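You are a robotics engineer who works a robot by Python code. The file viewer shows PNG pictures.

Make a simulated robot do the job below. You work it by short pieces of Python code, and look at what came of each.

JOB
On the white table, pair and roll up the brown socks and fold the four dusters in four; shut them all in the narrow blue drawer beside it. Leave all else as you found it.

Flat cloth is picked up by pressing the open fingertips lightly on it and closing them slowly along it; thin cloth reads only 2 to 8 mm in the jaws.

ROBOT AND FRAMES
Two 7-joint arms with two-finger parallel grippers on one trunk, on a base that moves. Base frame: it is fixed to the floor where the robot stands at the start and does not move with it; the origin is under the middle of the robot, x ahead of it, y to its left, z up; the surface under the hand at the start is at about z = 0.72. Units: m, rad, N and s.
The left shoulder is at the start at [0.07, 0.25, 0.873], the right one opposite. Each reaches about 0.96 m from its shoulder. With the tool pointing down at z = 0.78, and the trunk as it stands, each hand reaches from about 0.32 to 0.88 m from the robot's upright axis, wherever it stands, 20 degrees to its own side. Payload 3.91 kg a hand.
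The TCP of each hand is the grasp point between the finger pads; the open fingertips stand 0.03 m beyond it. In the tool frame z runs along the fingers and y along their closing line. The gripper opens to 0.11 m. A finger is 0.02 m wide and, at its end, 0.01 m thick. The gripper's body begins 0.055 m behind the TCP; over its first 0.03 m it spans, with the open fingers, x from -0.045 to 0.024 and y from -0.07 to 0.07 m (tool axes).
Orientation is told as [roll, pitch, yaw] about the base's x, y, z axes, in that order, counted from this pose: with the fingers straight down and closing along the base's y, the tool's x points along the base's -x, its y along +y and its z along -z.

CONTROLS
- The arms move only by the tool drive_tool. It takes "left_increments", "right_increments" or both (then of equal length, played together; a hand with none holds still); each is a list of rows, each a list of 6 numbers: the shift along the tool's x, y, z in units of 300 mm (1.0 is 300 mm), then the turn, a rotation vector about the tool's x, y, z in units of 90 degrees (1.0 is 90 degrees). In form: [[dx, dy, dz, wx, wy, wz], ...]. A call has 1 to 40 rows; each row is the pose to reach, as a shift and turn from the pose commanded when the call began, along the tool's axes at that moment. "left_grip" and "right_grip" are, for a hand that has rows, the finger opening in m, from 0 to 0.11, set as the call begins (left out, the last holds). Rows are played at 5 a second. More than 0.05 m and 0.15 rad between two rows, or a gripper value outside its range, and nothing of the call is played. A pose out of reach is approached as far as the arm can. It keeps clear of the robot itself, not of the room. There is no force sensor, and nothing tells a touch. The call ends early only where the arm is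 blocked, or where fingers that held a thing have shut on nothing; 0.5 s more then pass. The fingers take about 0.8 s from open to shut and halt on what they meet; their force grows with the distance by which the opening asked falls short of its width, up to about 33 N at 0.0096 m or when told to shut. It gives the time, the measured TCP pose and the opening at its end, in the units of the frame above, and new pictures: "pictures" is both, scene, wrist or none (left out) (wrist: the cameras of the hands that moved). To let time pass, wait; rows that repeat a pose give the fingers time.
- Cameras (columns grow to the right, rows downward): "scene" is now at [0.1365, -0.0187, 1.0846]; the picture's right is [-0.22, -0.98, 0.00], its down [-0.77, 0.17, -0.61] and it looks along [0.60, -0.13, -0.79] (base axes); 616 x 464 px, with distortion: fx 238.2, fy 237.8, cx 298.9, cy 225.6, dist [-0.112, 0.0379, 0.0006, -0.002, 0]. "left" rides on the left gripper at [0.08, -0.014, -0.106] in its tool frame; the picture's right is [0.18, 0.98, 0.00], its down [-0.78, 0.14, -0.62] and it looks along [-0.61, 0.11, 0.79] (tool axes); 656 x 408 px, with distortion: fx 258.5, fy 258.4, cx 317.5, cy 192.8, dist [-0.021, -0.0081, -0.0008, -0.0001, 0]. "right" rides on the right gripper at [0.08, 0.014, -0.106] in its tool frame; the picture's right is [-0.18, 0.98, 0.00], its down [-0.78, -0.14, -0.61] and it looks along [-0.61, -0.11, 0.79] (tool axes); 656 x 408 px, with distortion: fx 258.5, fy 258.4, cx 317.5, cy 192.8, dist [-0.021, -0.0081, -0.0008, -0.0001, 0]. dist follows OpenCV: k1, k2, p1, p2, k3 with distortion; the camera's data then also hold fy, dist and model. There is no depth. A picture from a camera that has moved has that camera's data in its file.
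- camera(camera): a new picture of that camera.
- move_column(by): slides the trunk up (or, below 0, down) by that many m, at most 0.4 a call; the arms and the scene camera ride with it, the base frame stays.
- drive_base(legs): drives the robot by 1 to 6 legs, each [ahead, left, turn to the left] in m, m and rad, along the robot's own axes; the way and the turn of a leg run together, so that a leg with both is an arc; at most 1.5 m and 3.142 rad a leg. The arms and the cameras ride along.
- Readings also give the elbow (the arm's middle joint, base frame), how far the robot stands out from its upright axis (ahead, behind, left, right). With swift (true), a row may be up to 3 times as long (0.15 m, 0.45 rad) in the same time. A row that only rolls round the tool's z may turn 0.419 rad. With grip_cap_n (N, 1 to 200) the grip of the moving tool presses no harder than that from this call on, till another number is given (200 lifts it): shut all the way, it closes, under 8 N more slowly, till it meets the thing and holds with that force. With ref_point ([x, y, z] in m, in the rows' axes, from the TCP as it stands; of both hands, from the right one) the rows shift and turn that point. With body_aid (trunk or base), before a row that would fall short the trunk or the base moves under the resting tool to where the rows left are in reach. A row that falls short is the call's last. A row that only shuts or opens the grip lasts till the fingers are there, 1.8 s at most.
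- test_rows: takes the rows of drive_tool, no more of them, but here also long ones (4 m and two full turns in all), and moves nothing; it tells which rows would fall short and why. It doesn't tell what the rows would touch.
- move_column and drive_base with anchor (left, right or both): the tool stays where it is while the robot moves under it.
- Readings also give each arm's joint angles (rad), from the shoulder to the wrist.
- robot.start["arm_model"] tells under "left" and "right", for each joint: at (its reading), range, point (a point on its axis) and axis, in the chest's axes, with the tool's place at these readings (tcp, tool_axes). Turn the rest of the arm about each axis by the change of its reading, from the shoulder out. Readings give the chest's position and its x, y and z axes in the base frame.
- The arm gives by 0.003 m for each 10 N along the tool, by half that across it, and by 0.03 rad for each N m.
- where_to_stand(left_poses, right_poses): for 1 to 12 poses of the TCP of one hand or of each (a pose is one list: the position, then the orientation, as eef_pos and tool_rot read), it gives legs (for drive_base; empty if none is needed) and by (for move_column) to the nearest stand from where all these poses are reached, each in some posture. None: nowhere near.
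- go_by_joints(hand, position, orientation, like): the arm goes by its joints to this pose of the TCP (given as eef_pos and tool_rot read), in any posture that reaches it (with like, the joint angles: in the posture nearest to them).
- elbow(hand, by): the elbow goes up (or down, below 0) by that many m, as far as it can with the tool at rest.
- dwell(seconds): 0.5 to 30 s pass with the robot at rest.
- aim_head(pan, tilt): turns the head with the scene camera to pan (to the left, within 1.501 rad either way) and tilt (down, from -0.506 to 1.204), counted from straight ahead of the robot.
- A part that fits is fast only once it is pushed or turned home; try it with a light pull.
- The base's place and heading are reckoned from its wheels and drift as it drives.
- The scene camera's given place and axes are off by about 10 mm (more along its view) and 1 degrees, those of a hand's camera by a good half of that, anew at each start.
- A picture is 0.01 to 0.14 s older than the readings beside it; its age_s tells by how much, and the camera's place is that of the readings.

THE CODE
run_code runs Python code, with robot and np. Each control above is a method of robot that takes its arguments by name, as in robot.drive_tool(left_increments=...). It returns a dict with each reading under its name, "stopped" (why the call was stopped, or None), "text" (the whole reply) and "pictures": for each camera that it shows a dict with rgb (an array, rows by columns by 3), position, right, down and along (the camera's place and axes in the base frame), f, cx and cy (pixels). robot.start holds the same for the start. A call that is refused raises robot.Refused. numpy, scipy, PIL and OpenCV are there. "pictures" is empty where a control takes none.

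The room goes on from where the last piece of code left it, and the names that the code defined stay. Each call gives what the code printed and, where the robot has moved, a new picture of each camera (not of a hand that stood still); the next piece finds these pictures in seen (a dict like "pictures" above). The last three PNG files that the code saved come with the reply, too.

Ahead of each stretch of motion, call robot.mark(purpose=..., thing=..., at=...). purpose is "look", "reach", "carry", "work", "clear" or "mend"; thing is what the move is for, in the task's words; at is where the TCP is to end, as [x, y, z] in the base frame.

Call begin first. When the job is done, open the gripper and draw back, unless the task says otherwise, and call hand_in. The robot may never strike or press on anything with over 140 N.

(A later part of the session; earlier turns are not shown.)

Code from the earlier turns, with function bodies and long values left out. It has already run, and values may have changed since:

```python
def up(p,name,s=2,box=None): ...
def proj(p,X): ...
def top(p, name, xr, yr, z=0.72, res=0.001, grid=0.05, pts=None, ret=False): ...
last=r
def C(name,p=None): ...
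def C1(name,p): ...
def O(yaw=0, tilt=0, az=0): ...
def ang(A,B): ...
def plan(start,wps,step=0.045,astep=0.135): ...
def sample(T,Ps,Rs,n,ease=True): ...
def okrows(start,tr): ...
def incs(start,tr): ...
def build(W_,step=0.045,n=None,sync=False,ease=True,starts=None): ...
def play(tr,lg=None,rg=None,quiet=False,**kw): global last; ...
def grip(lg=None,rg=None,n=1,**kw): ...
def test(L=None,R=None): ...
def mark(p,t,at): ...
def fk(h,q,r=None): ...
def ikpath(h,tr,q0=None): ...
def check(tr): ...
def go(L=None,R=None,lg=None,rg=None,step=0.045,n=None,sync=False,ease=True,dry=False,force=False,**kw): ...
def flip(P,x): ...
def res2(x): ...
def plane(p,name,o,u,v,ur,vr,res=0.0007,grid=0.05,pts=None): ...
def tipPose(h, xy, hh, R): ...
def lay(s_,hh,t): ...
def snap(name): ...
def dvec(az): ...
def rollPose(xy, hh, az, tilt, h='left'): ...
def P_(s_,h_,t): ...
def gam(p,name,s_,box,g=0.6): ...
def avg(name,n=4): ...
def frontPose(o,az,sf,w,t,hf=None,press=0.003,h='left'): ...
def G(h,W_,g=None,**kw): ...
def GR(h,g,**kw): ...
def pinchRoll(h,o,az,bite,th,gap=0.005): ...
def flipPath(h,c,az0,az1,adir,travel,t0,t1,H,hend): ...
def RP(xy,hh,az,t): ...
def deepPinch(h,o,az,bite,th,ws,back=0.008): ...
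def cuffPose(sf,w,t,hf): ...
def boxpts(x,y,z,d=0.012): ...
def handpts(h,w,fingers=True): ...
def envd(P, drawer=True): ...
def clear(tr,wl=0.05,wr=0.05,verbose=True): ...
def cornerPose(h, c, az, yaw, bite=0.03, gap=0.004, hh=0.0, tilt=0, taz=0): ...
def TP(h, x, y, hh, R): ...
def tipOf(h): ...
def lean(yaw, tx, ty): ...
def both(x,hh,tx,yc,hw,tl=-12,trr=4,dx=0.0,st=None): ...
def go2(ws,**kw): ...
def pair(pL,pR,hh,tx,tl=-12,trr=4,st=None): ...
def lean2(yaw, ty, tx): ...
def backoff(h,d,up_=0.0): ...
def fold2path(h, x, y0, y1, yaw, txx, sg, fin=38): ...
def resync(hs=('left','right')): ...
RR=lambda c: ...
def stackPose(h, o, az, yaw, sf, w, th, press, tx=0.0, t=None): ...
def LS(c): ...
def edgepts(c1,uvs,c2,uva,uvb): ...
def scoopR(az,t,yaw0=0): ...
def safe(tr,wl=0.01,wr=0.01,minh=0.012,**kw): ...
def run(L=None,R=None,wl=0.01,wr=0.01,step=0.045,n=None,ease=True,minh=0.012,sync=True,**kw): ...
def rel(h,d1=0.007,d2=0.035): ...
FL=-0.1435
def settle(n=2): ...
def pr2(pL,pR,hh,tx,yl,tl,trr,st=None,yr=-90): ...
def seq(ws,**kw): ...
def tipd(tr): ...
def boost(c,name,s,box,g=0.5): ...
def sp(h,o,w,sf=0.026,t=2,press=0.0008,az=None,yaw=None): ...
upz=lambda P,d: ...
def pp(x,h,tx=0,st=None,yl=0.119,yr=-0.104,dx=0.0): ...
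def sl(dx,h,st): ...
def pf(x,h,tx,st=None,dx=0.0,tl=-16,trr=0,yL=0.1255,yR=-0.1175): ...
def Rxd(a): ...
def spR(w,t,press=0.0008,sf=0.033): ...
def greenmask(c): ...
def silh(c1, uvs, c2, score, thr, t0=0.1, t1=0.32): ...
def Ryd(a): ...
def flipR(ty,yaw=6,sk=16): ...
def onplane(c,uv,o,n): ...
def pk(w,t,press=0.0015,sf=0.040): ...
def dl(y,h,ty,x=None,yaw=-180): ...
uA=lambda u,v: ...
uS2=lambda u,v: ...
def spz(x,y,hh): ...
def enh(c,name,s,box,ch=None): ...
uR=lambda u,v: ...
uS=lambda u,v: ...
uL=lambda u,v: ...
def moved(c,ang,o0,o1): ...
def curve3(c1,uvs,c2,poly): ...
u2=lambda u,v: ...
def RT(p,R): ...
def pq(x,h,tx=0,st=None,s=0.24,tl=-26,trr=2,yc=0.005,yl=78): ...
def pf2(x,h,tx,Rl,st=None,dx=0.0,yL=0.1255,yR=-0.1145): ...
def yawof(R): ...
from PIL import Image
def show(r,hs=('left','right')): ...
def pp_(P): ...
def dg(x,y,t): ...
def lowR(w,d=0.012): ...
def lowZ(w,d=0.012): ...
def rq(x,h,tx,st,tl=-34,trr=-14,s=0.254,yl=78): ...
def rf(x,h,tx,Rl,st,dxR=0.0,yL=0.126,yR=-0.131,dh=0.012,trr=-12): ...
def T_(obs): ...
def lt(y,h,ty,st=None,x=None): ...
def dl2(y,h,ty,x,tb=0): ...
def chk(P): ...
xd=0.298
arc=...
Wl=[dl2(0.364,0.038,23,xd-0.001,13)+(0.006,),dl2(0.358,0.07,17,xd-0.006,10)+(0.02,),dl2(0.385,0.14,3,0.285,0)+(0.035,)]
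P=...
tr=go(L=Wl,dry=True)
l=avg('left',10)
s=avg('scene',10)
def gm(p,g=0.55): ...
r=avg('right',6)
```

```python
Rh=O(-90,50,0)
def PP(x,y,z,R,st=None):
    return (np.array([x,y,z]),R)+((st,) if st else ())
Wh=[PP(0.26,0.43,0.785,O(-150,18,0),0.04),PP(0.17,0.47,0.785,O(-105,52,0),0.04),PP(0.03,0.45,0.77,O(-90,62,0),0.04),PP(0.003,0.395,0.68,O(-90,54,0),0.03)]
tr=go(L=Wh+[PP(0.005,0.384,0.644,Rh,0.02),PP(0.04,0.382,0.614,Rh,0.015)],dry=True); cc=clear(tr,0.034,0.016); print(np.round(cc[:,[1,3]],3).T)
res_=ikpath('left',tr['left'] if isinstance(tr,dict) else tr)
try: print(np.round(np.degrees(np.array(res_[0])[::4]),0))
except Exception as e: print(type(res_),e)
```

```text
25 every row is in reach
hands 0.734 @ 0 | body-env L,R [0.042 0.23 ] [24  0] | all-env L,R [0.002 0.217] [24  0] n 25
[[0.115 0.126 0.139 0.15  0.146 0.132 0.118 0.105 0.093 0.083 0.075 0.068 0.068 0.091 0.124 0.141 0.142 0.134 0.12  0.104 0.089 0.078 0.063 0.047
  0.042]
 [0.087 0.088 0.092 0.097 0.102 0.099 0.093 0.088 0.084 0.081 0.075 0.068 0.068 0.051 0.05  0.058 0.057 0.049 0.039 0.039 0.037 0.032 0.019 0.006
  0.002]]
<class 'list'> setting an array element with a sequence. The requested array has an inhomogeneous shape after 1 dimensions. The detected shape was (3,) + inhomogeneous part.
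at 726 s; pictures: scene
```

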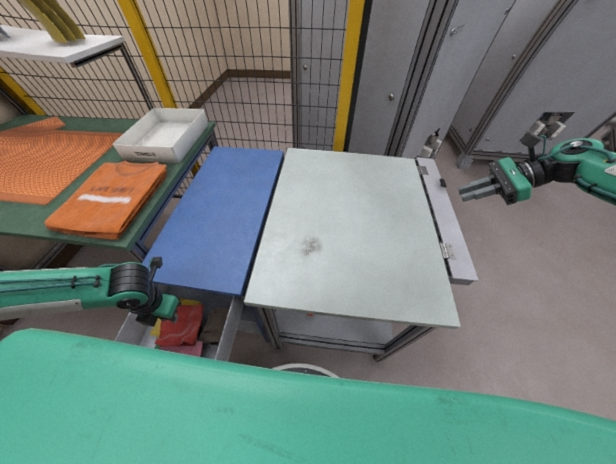

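```python
mark('reach','narrow blue drawer: handle',(0.04,0.382,0.614))
run(L=Wh+[PP(0.005,0.384,0.644,Rh,0.02)],lg=0.034,wl=0.034,wr=0.016)
print(last['left_elbow'])
l=avg('left',4)
from PIL import ImageDraw
im_=Image.fromarray(np.asarray(l['rgb']).astype(np.uint8)).resize((1312,816),Image.BICUBIC); d_=ImageDraw.Draw(im_)
for yy_ in (0.32,0.35,0.382,0.41,0.44):
    u_=np.array(proj(l,np.array([0.054,yy_,0.604])))*2; d_.ellipse([u_[0]-4,u_[1]-4,u_[0]+4,u_[1]+4],outline=(255,0,0))
im_.save('b.png')
```

```text
hands 0.734 @ 0 | body-env L,R [0.068 0.23 ] [12  0] | all-env L,R [0.037 0.217] [21  0] n 22
left p [0.0034 0.3844 0.6446] err [-1.6  0.4  0.6] [-0.002 -0.005 -0.003] w 0.0337 q [-0.141, 1.206, -2.018, 1.972, -1.374, -1.576, 0.846]
t 733.5 stopped None
[0.138, 0.0779, 0.991]
at 734 s; pictures: scene, left, b.png
```

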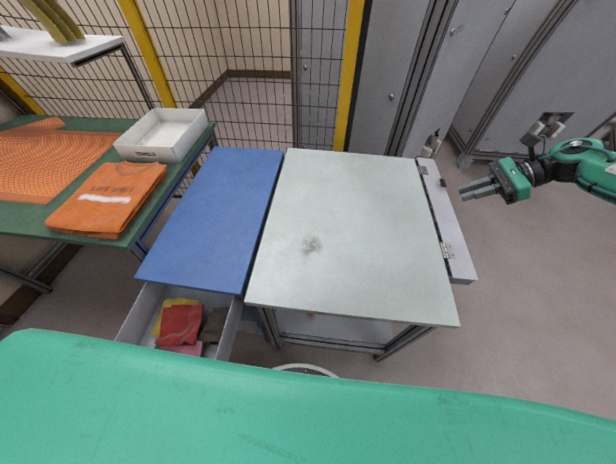

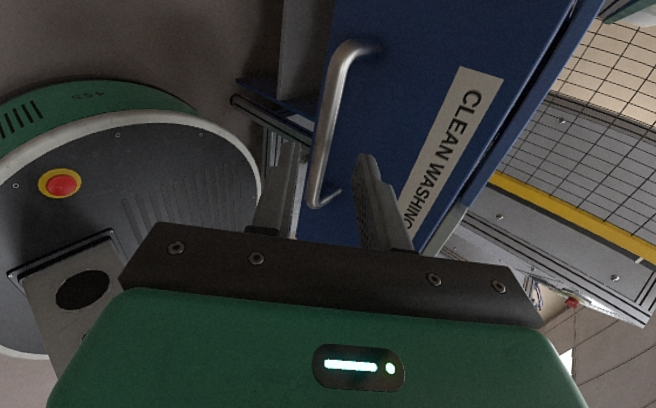

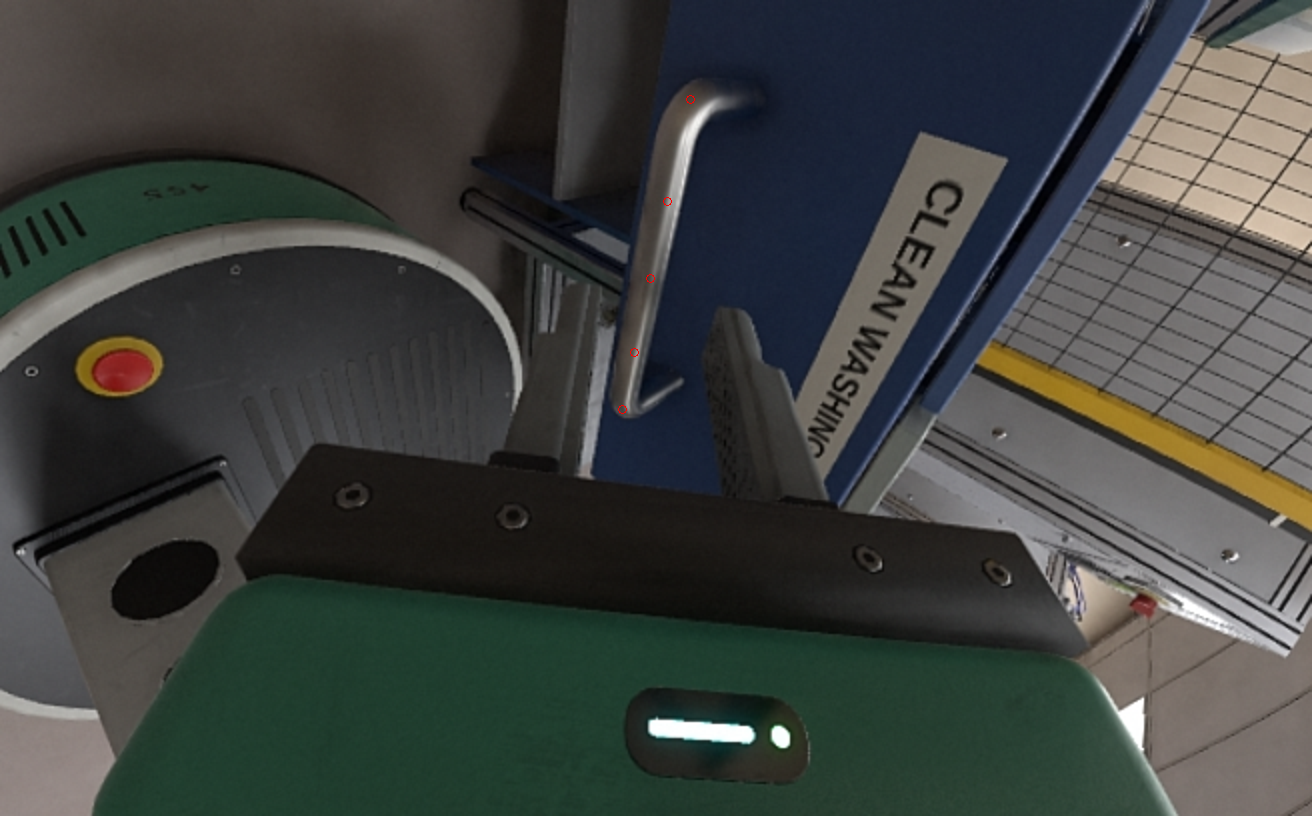

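```python
s=avg('scene',5); up(s,'a.png',7,box=(110,270,250,365))
go(L=[PP(0.04,0.382,0.614,Rh)],step=0.018)
grip(lg=0.0,grip_cap_n=20)
tr=go(L=[PP(0.33,0.3791,0.614,Rh)],step=0.02,dry=True)
if abs(last['left_gripper_width']-0.0118)<0.003:
    mark('work','narrow blue drawer: shut it',(0.34,0.379,0.614))
    play(tr)
```

```text
left p [0.0386 0.3823 0.6148] err [-1.4  0.3  0.8] [-0.002 -0.005 -0.005] w 0.0337 q [-0.086, 1.187, -1.969, 1.941, -1.311, -1.487, 0.85]
t 734.7 stopped None
left p [0.0383 0.3821 0.6146] err [-1.7  0.1  0.6] [-0.007  0.002 -0.   ] w 0.0118 q [-0.086, 1.189, -1.967, 1.944, -1.307, -1.482, 0.853]
t 735.9 stopped None
16 every row is in reach
left p [0.328  0.3791 0.6155] err [-2.   0.   1.5] [-0.006 -0.     0.005] w 0.0118 q [0.377, 1.253, -1.705, 2.025, -0.789, -0.969, 0.576]
t 739.6 stopped None
at 740 s; pictures: scene, left, a.png
```

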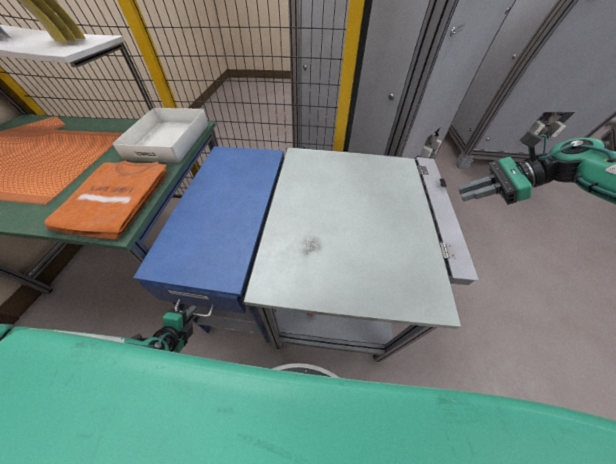

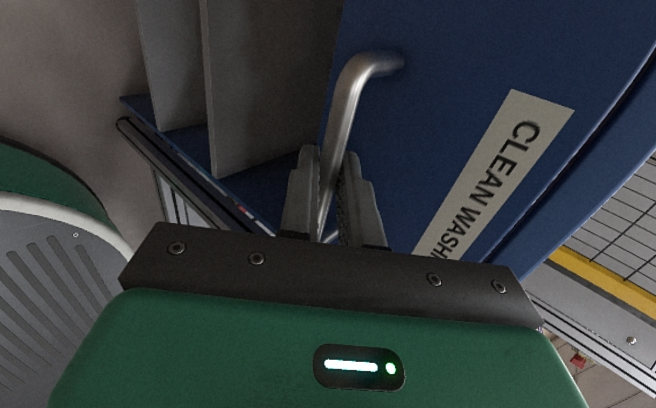

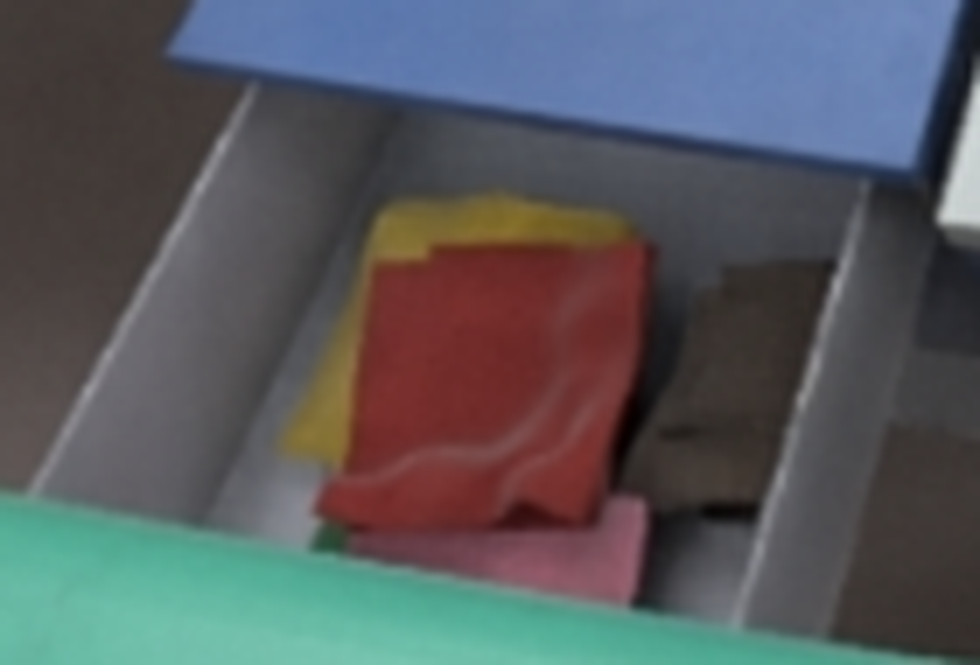

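```python
go(L=[PP(0.344,0.379,0.614,Rh)],n=4)
s=avg('scene',5); up(s,'a.png',7,box=(120,255,270,360))
```

```text
left p [0.338  0.3789 0.6155] err [-6.  -0.1  1.5] [-0.007  0.002  0.002] w 0.0118 q [0.391, 1.248, -1.693, 2.016, -0.763, -0.948, 0.56]
t 740.7 stopped None
at 741 s; pictures: scene, left, a.png
```

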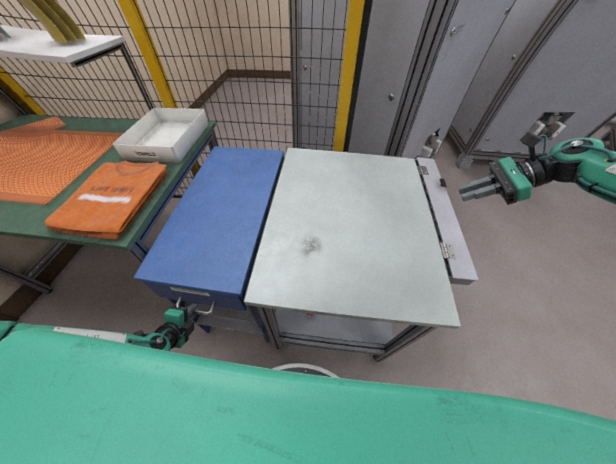

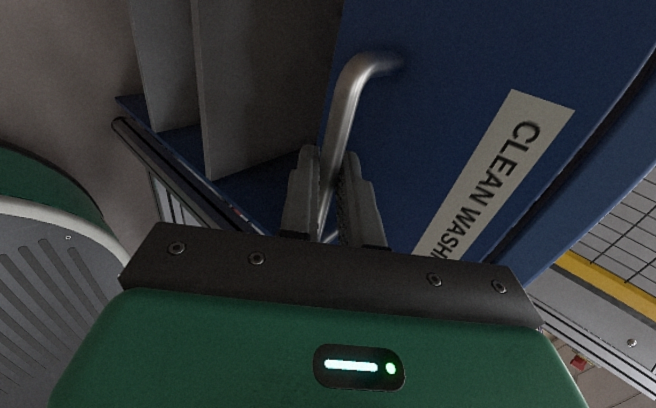

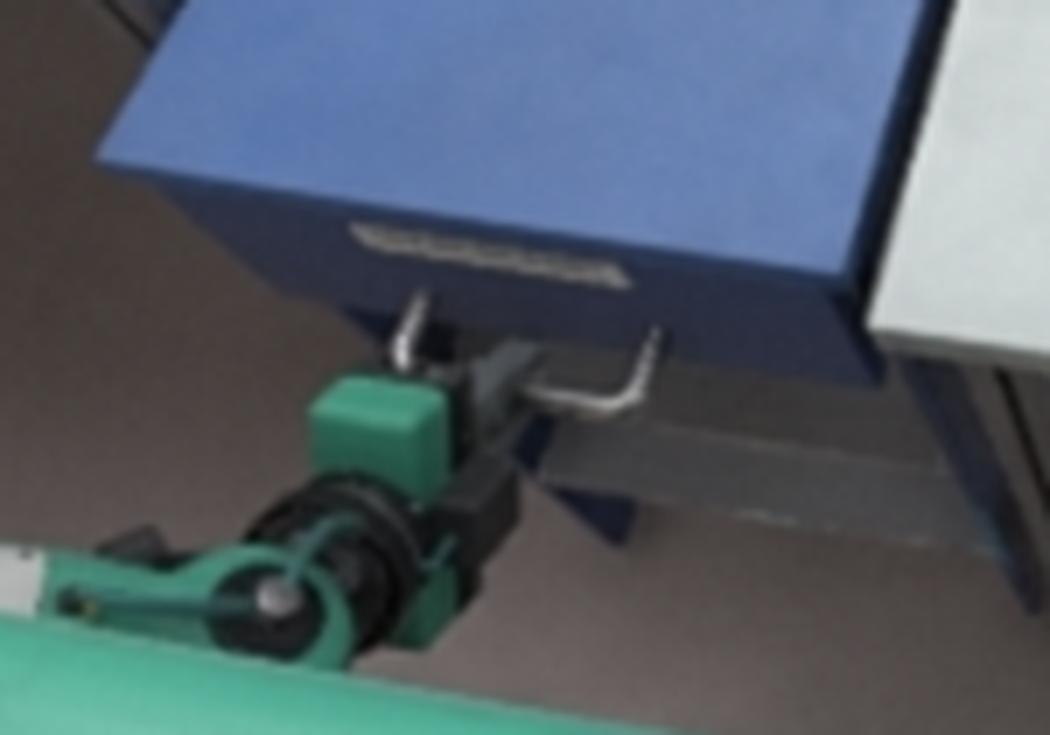

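```python
mark('clear','narrow blue drawer: handle',(0.25,0.385,0.70))
go(L=[PP(0.3405,0.379,0.614,Rh)],n=1,quiet=True)
grip(lg=0.034)
p0_=np.array([0.3405,0.379,0.614])
Wl=[(p0_-0.05*Rh[:,2],Rh,0.02),(p0_-0.11*Rh[:,2]+np.array([0,0.01,0.01]),Rh,0.03)]
tr=go(L=Wl,dry=True); play(tr)
s=avg('scene',5); up(s,'a.png',7,box=(120,255,270,360))
l=avg('left',4); up(l,'b.png',2)
up(s,'c.png',2)
```

```text
left p [0.3399 0.3784 0.615 ] err [-0.6 -0.6  1. ] [0.002 0.002 0.004] w 0.034 q [0.393, 1.244, -1.691, 2.016, -0.757, -0.955, 0.548]
t 741.9 stopped None
6 every row is in reach
left p [0.2549 0.3886 0.6956] err [-1.3 -0.4  0.9] [0.003 0.004 0.004] w 0.034 q [0.271, 1.464, -1.738, 2.281, -0.915, -1.07, 0.586]
t 743.4 stopped None
at 743 s; pictures: scene, left, a.png, b.png, c.png
```

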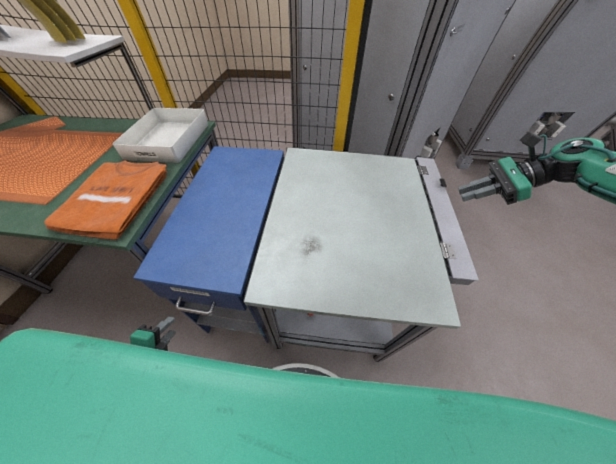

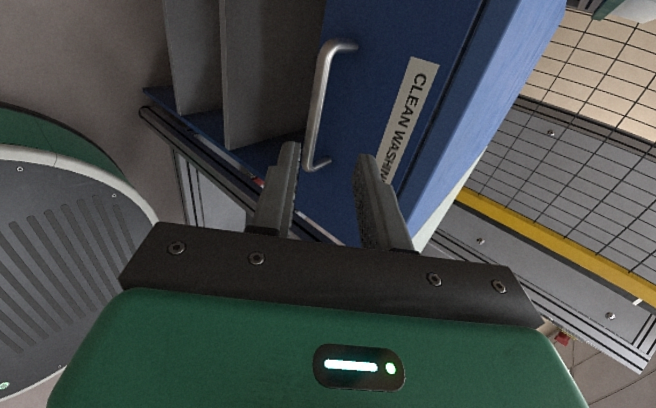

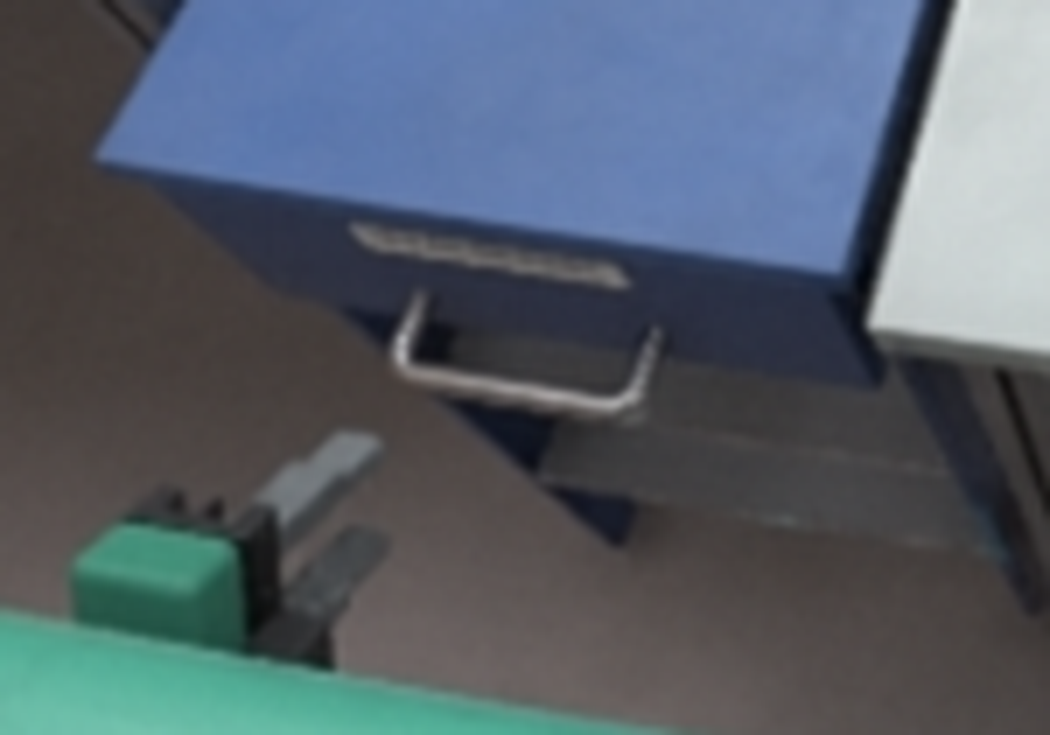

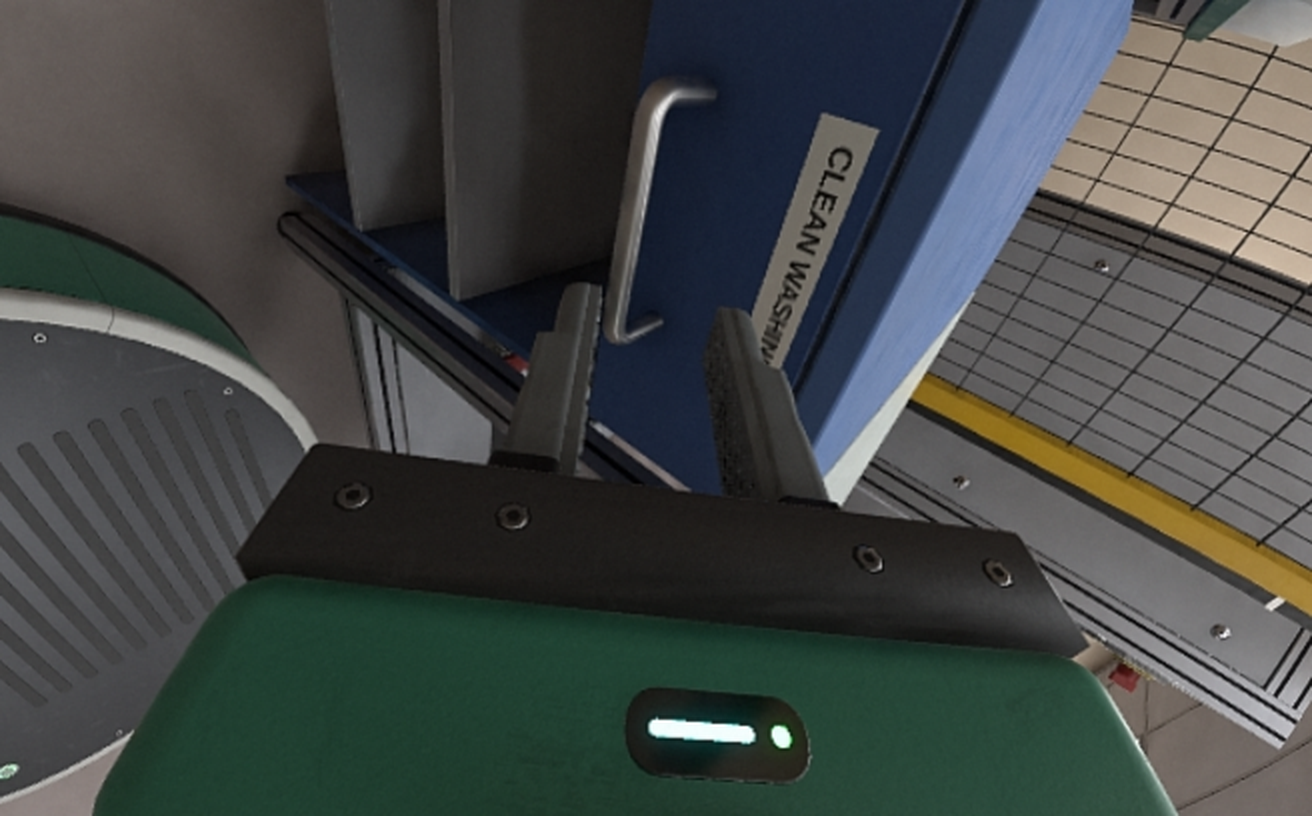

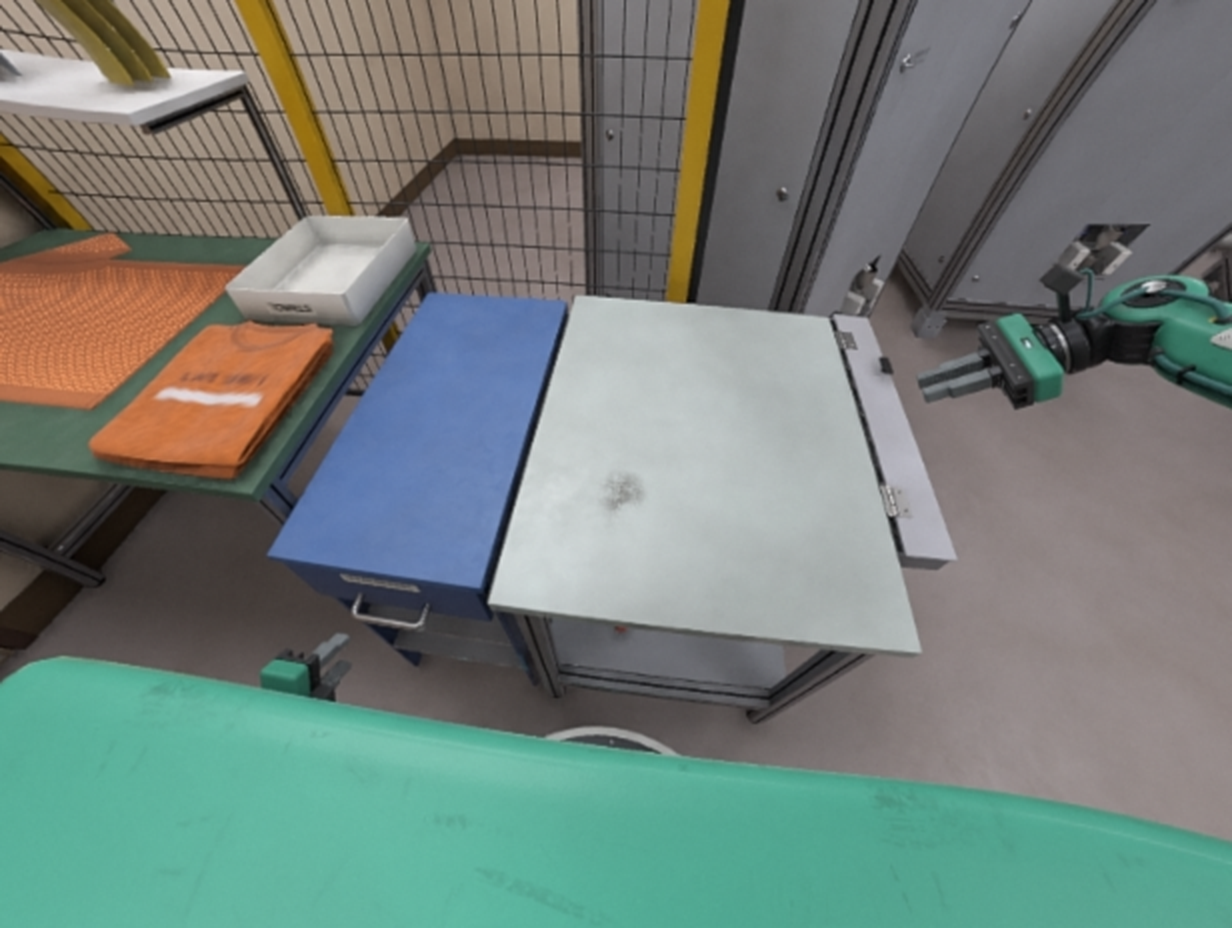

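```python
for nm in ('S0','S1','S2','S3','S4','S5'):
    p_=globals().get(nm)
    if isinstance(p_,dict) and 'position' in p_: print(nm,np.round(p_['position'],3),np.round(p_['along'],2))
print('now',np.round(s['position'],3),np.round(s['along'],2))
cands_=[globals()[nm] for nm in ('S0','S1','S2','S3','S4','S5') if isinstance(globals().get(nm),dict) and 'position' in globals()[nm] and np.linalg.norm(np.array(globals()[nm]['position'])-s['position'])<0.02]
if cands_: up(cands_[0],'a.png',2)
up(robot.start['pictures']['scene'],'b.png',2)
```

```text
S5 [ 0.381 -0.489  1.355] [ 0.58  0.22 -0.79]
now [0.138 0.008 1.363] [ 0.62  0.08 -0.78]
at 743 s; pictures: b.png
```

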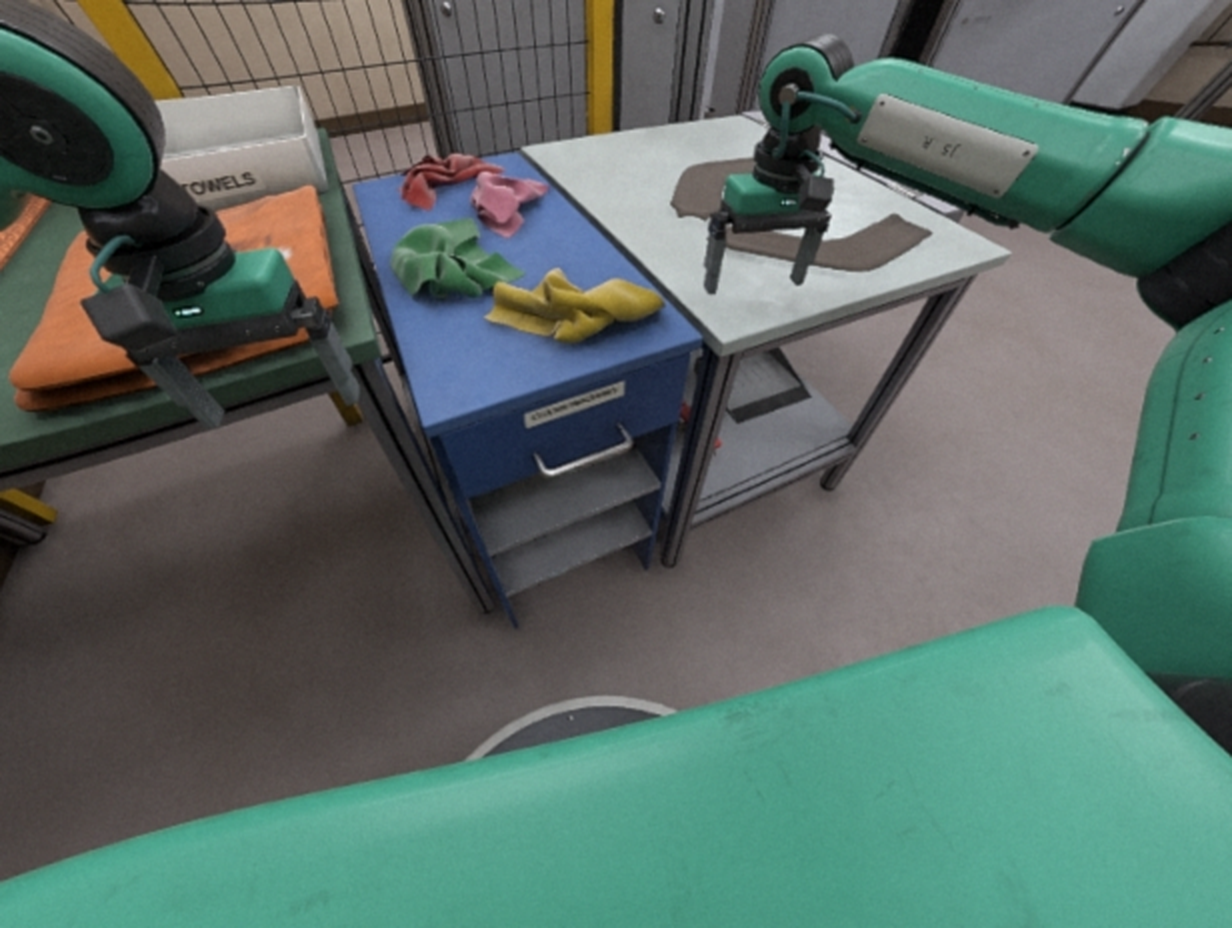

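Request:
hand_in()

```text
Handed in.
```

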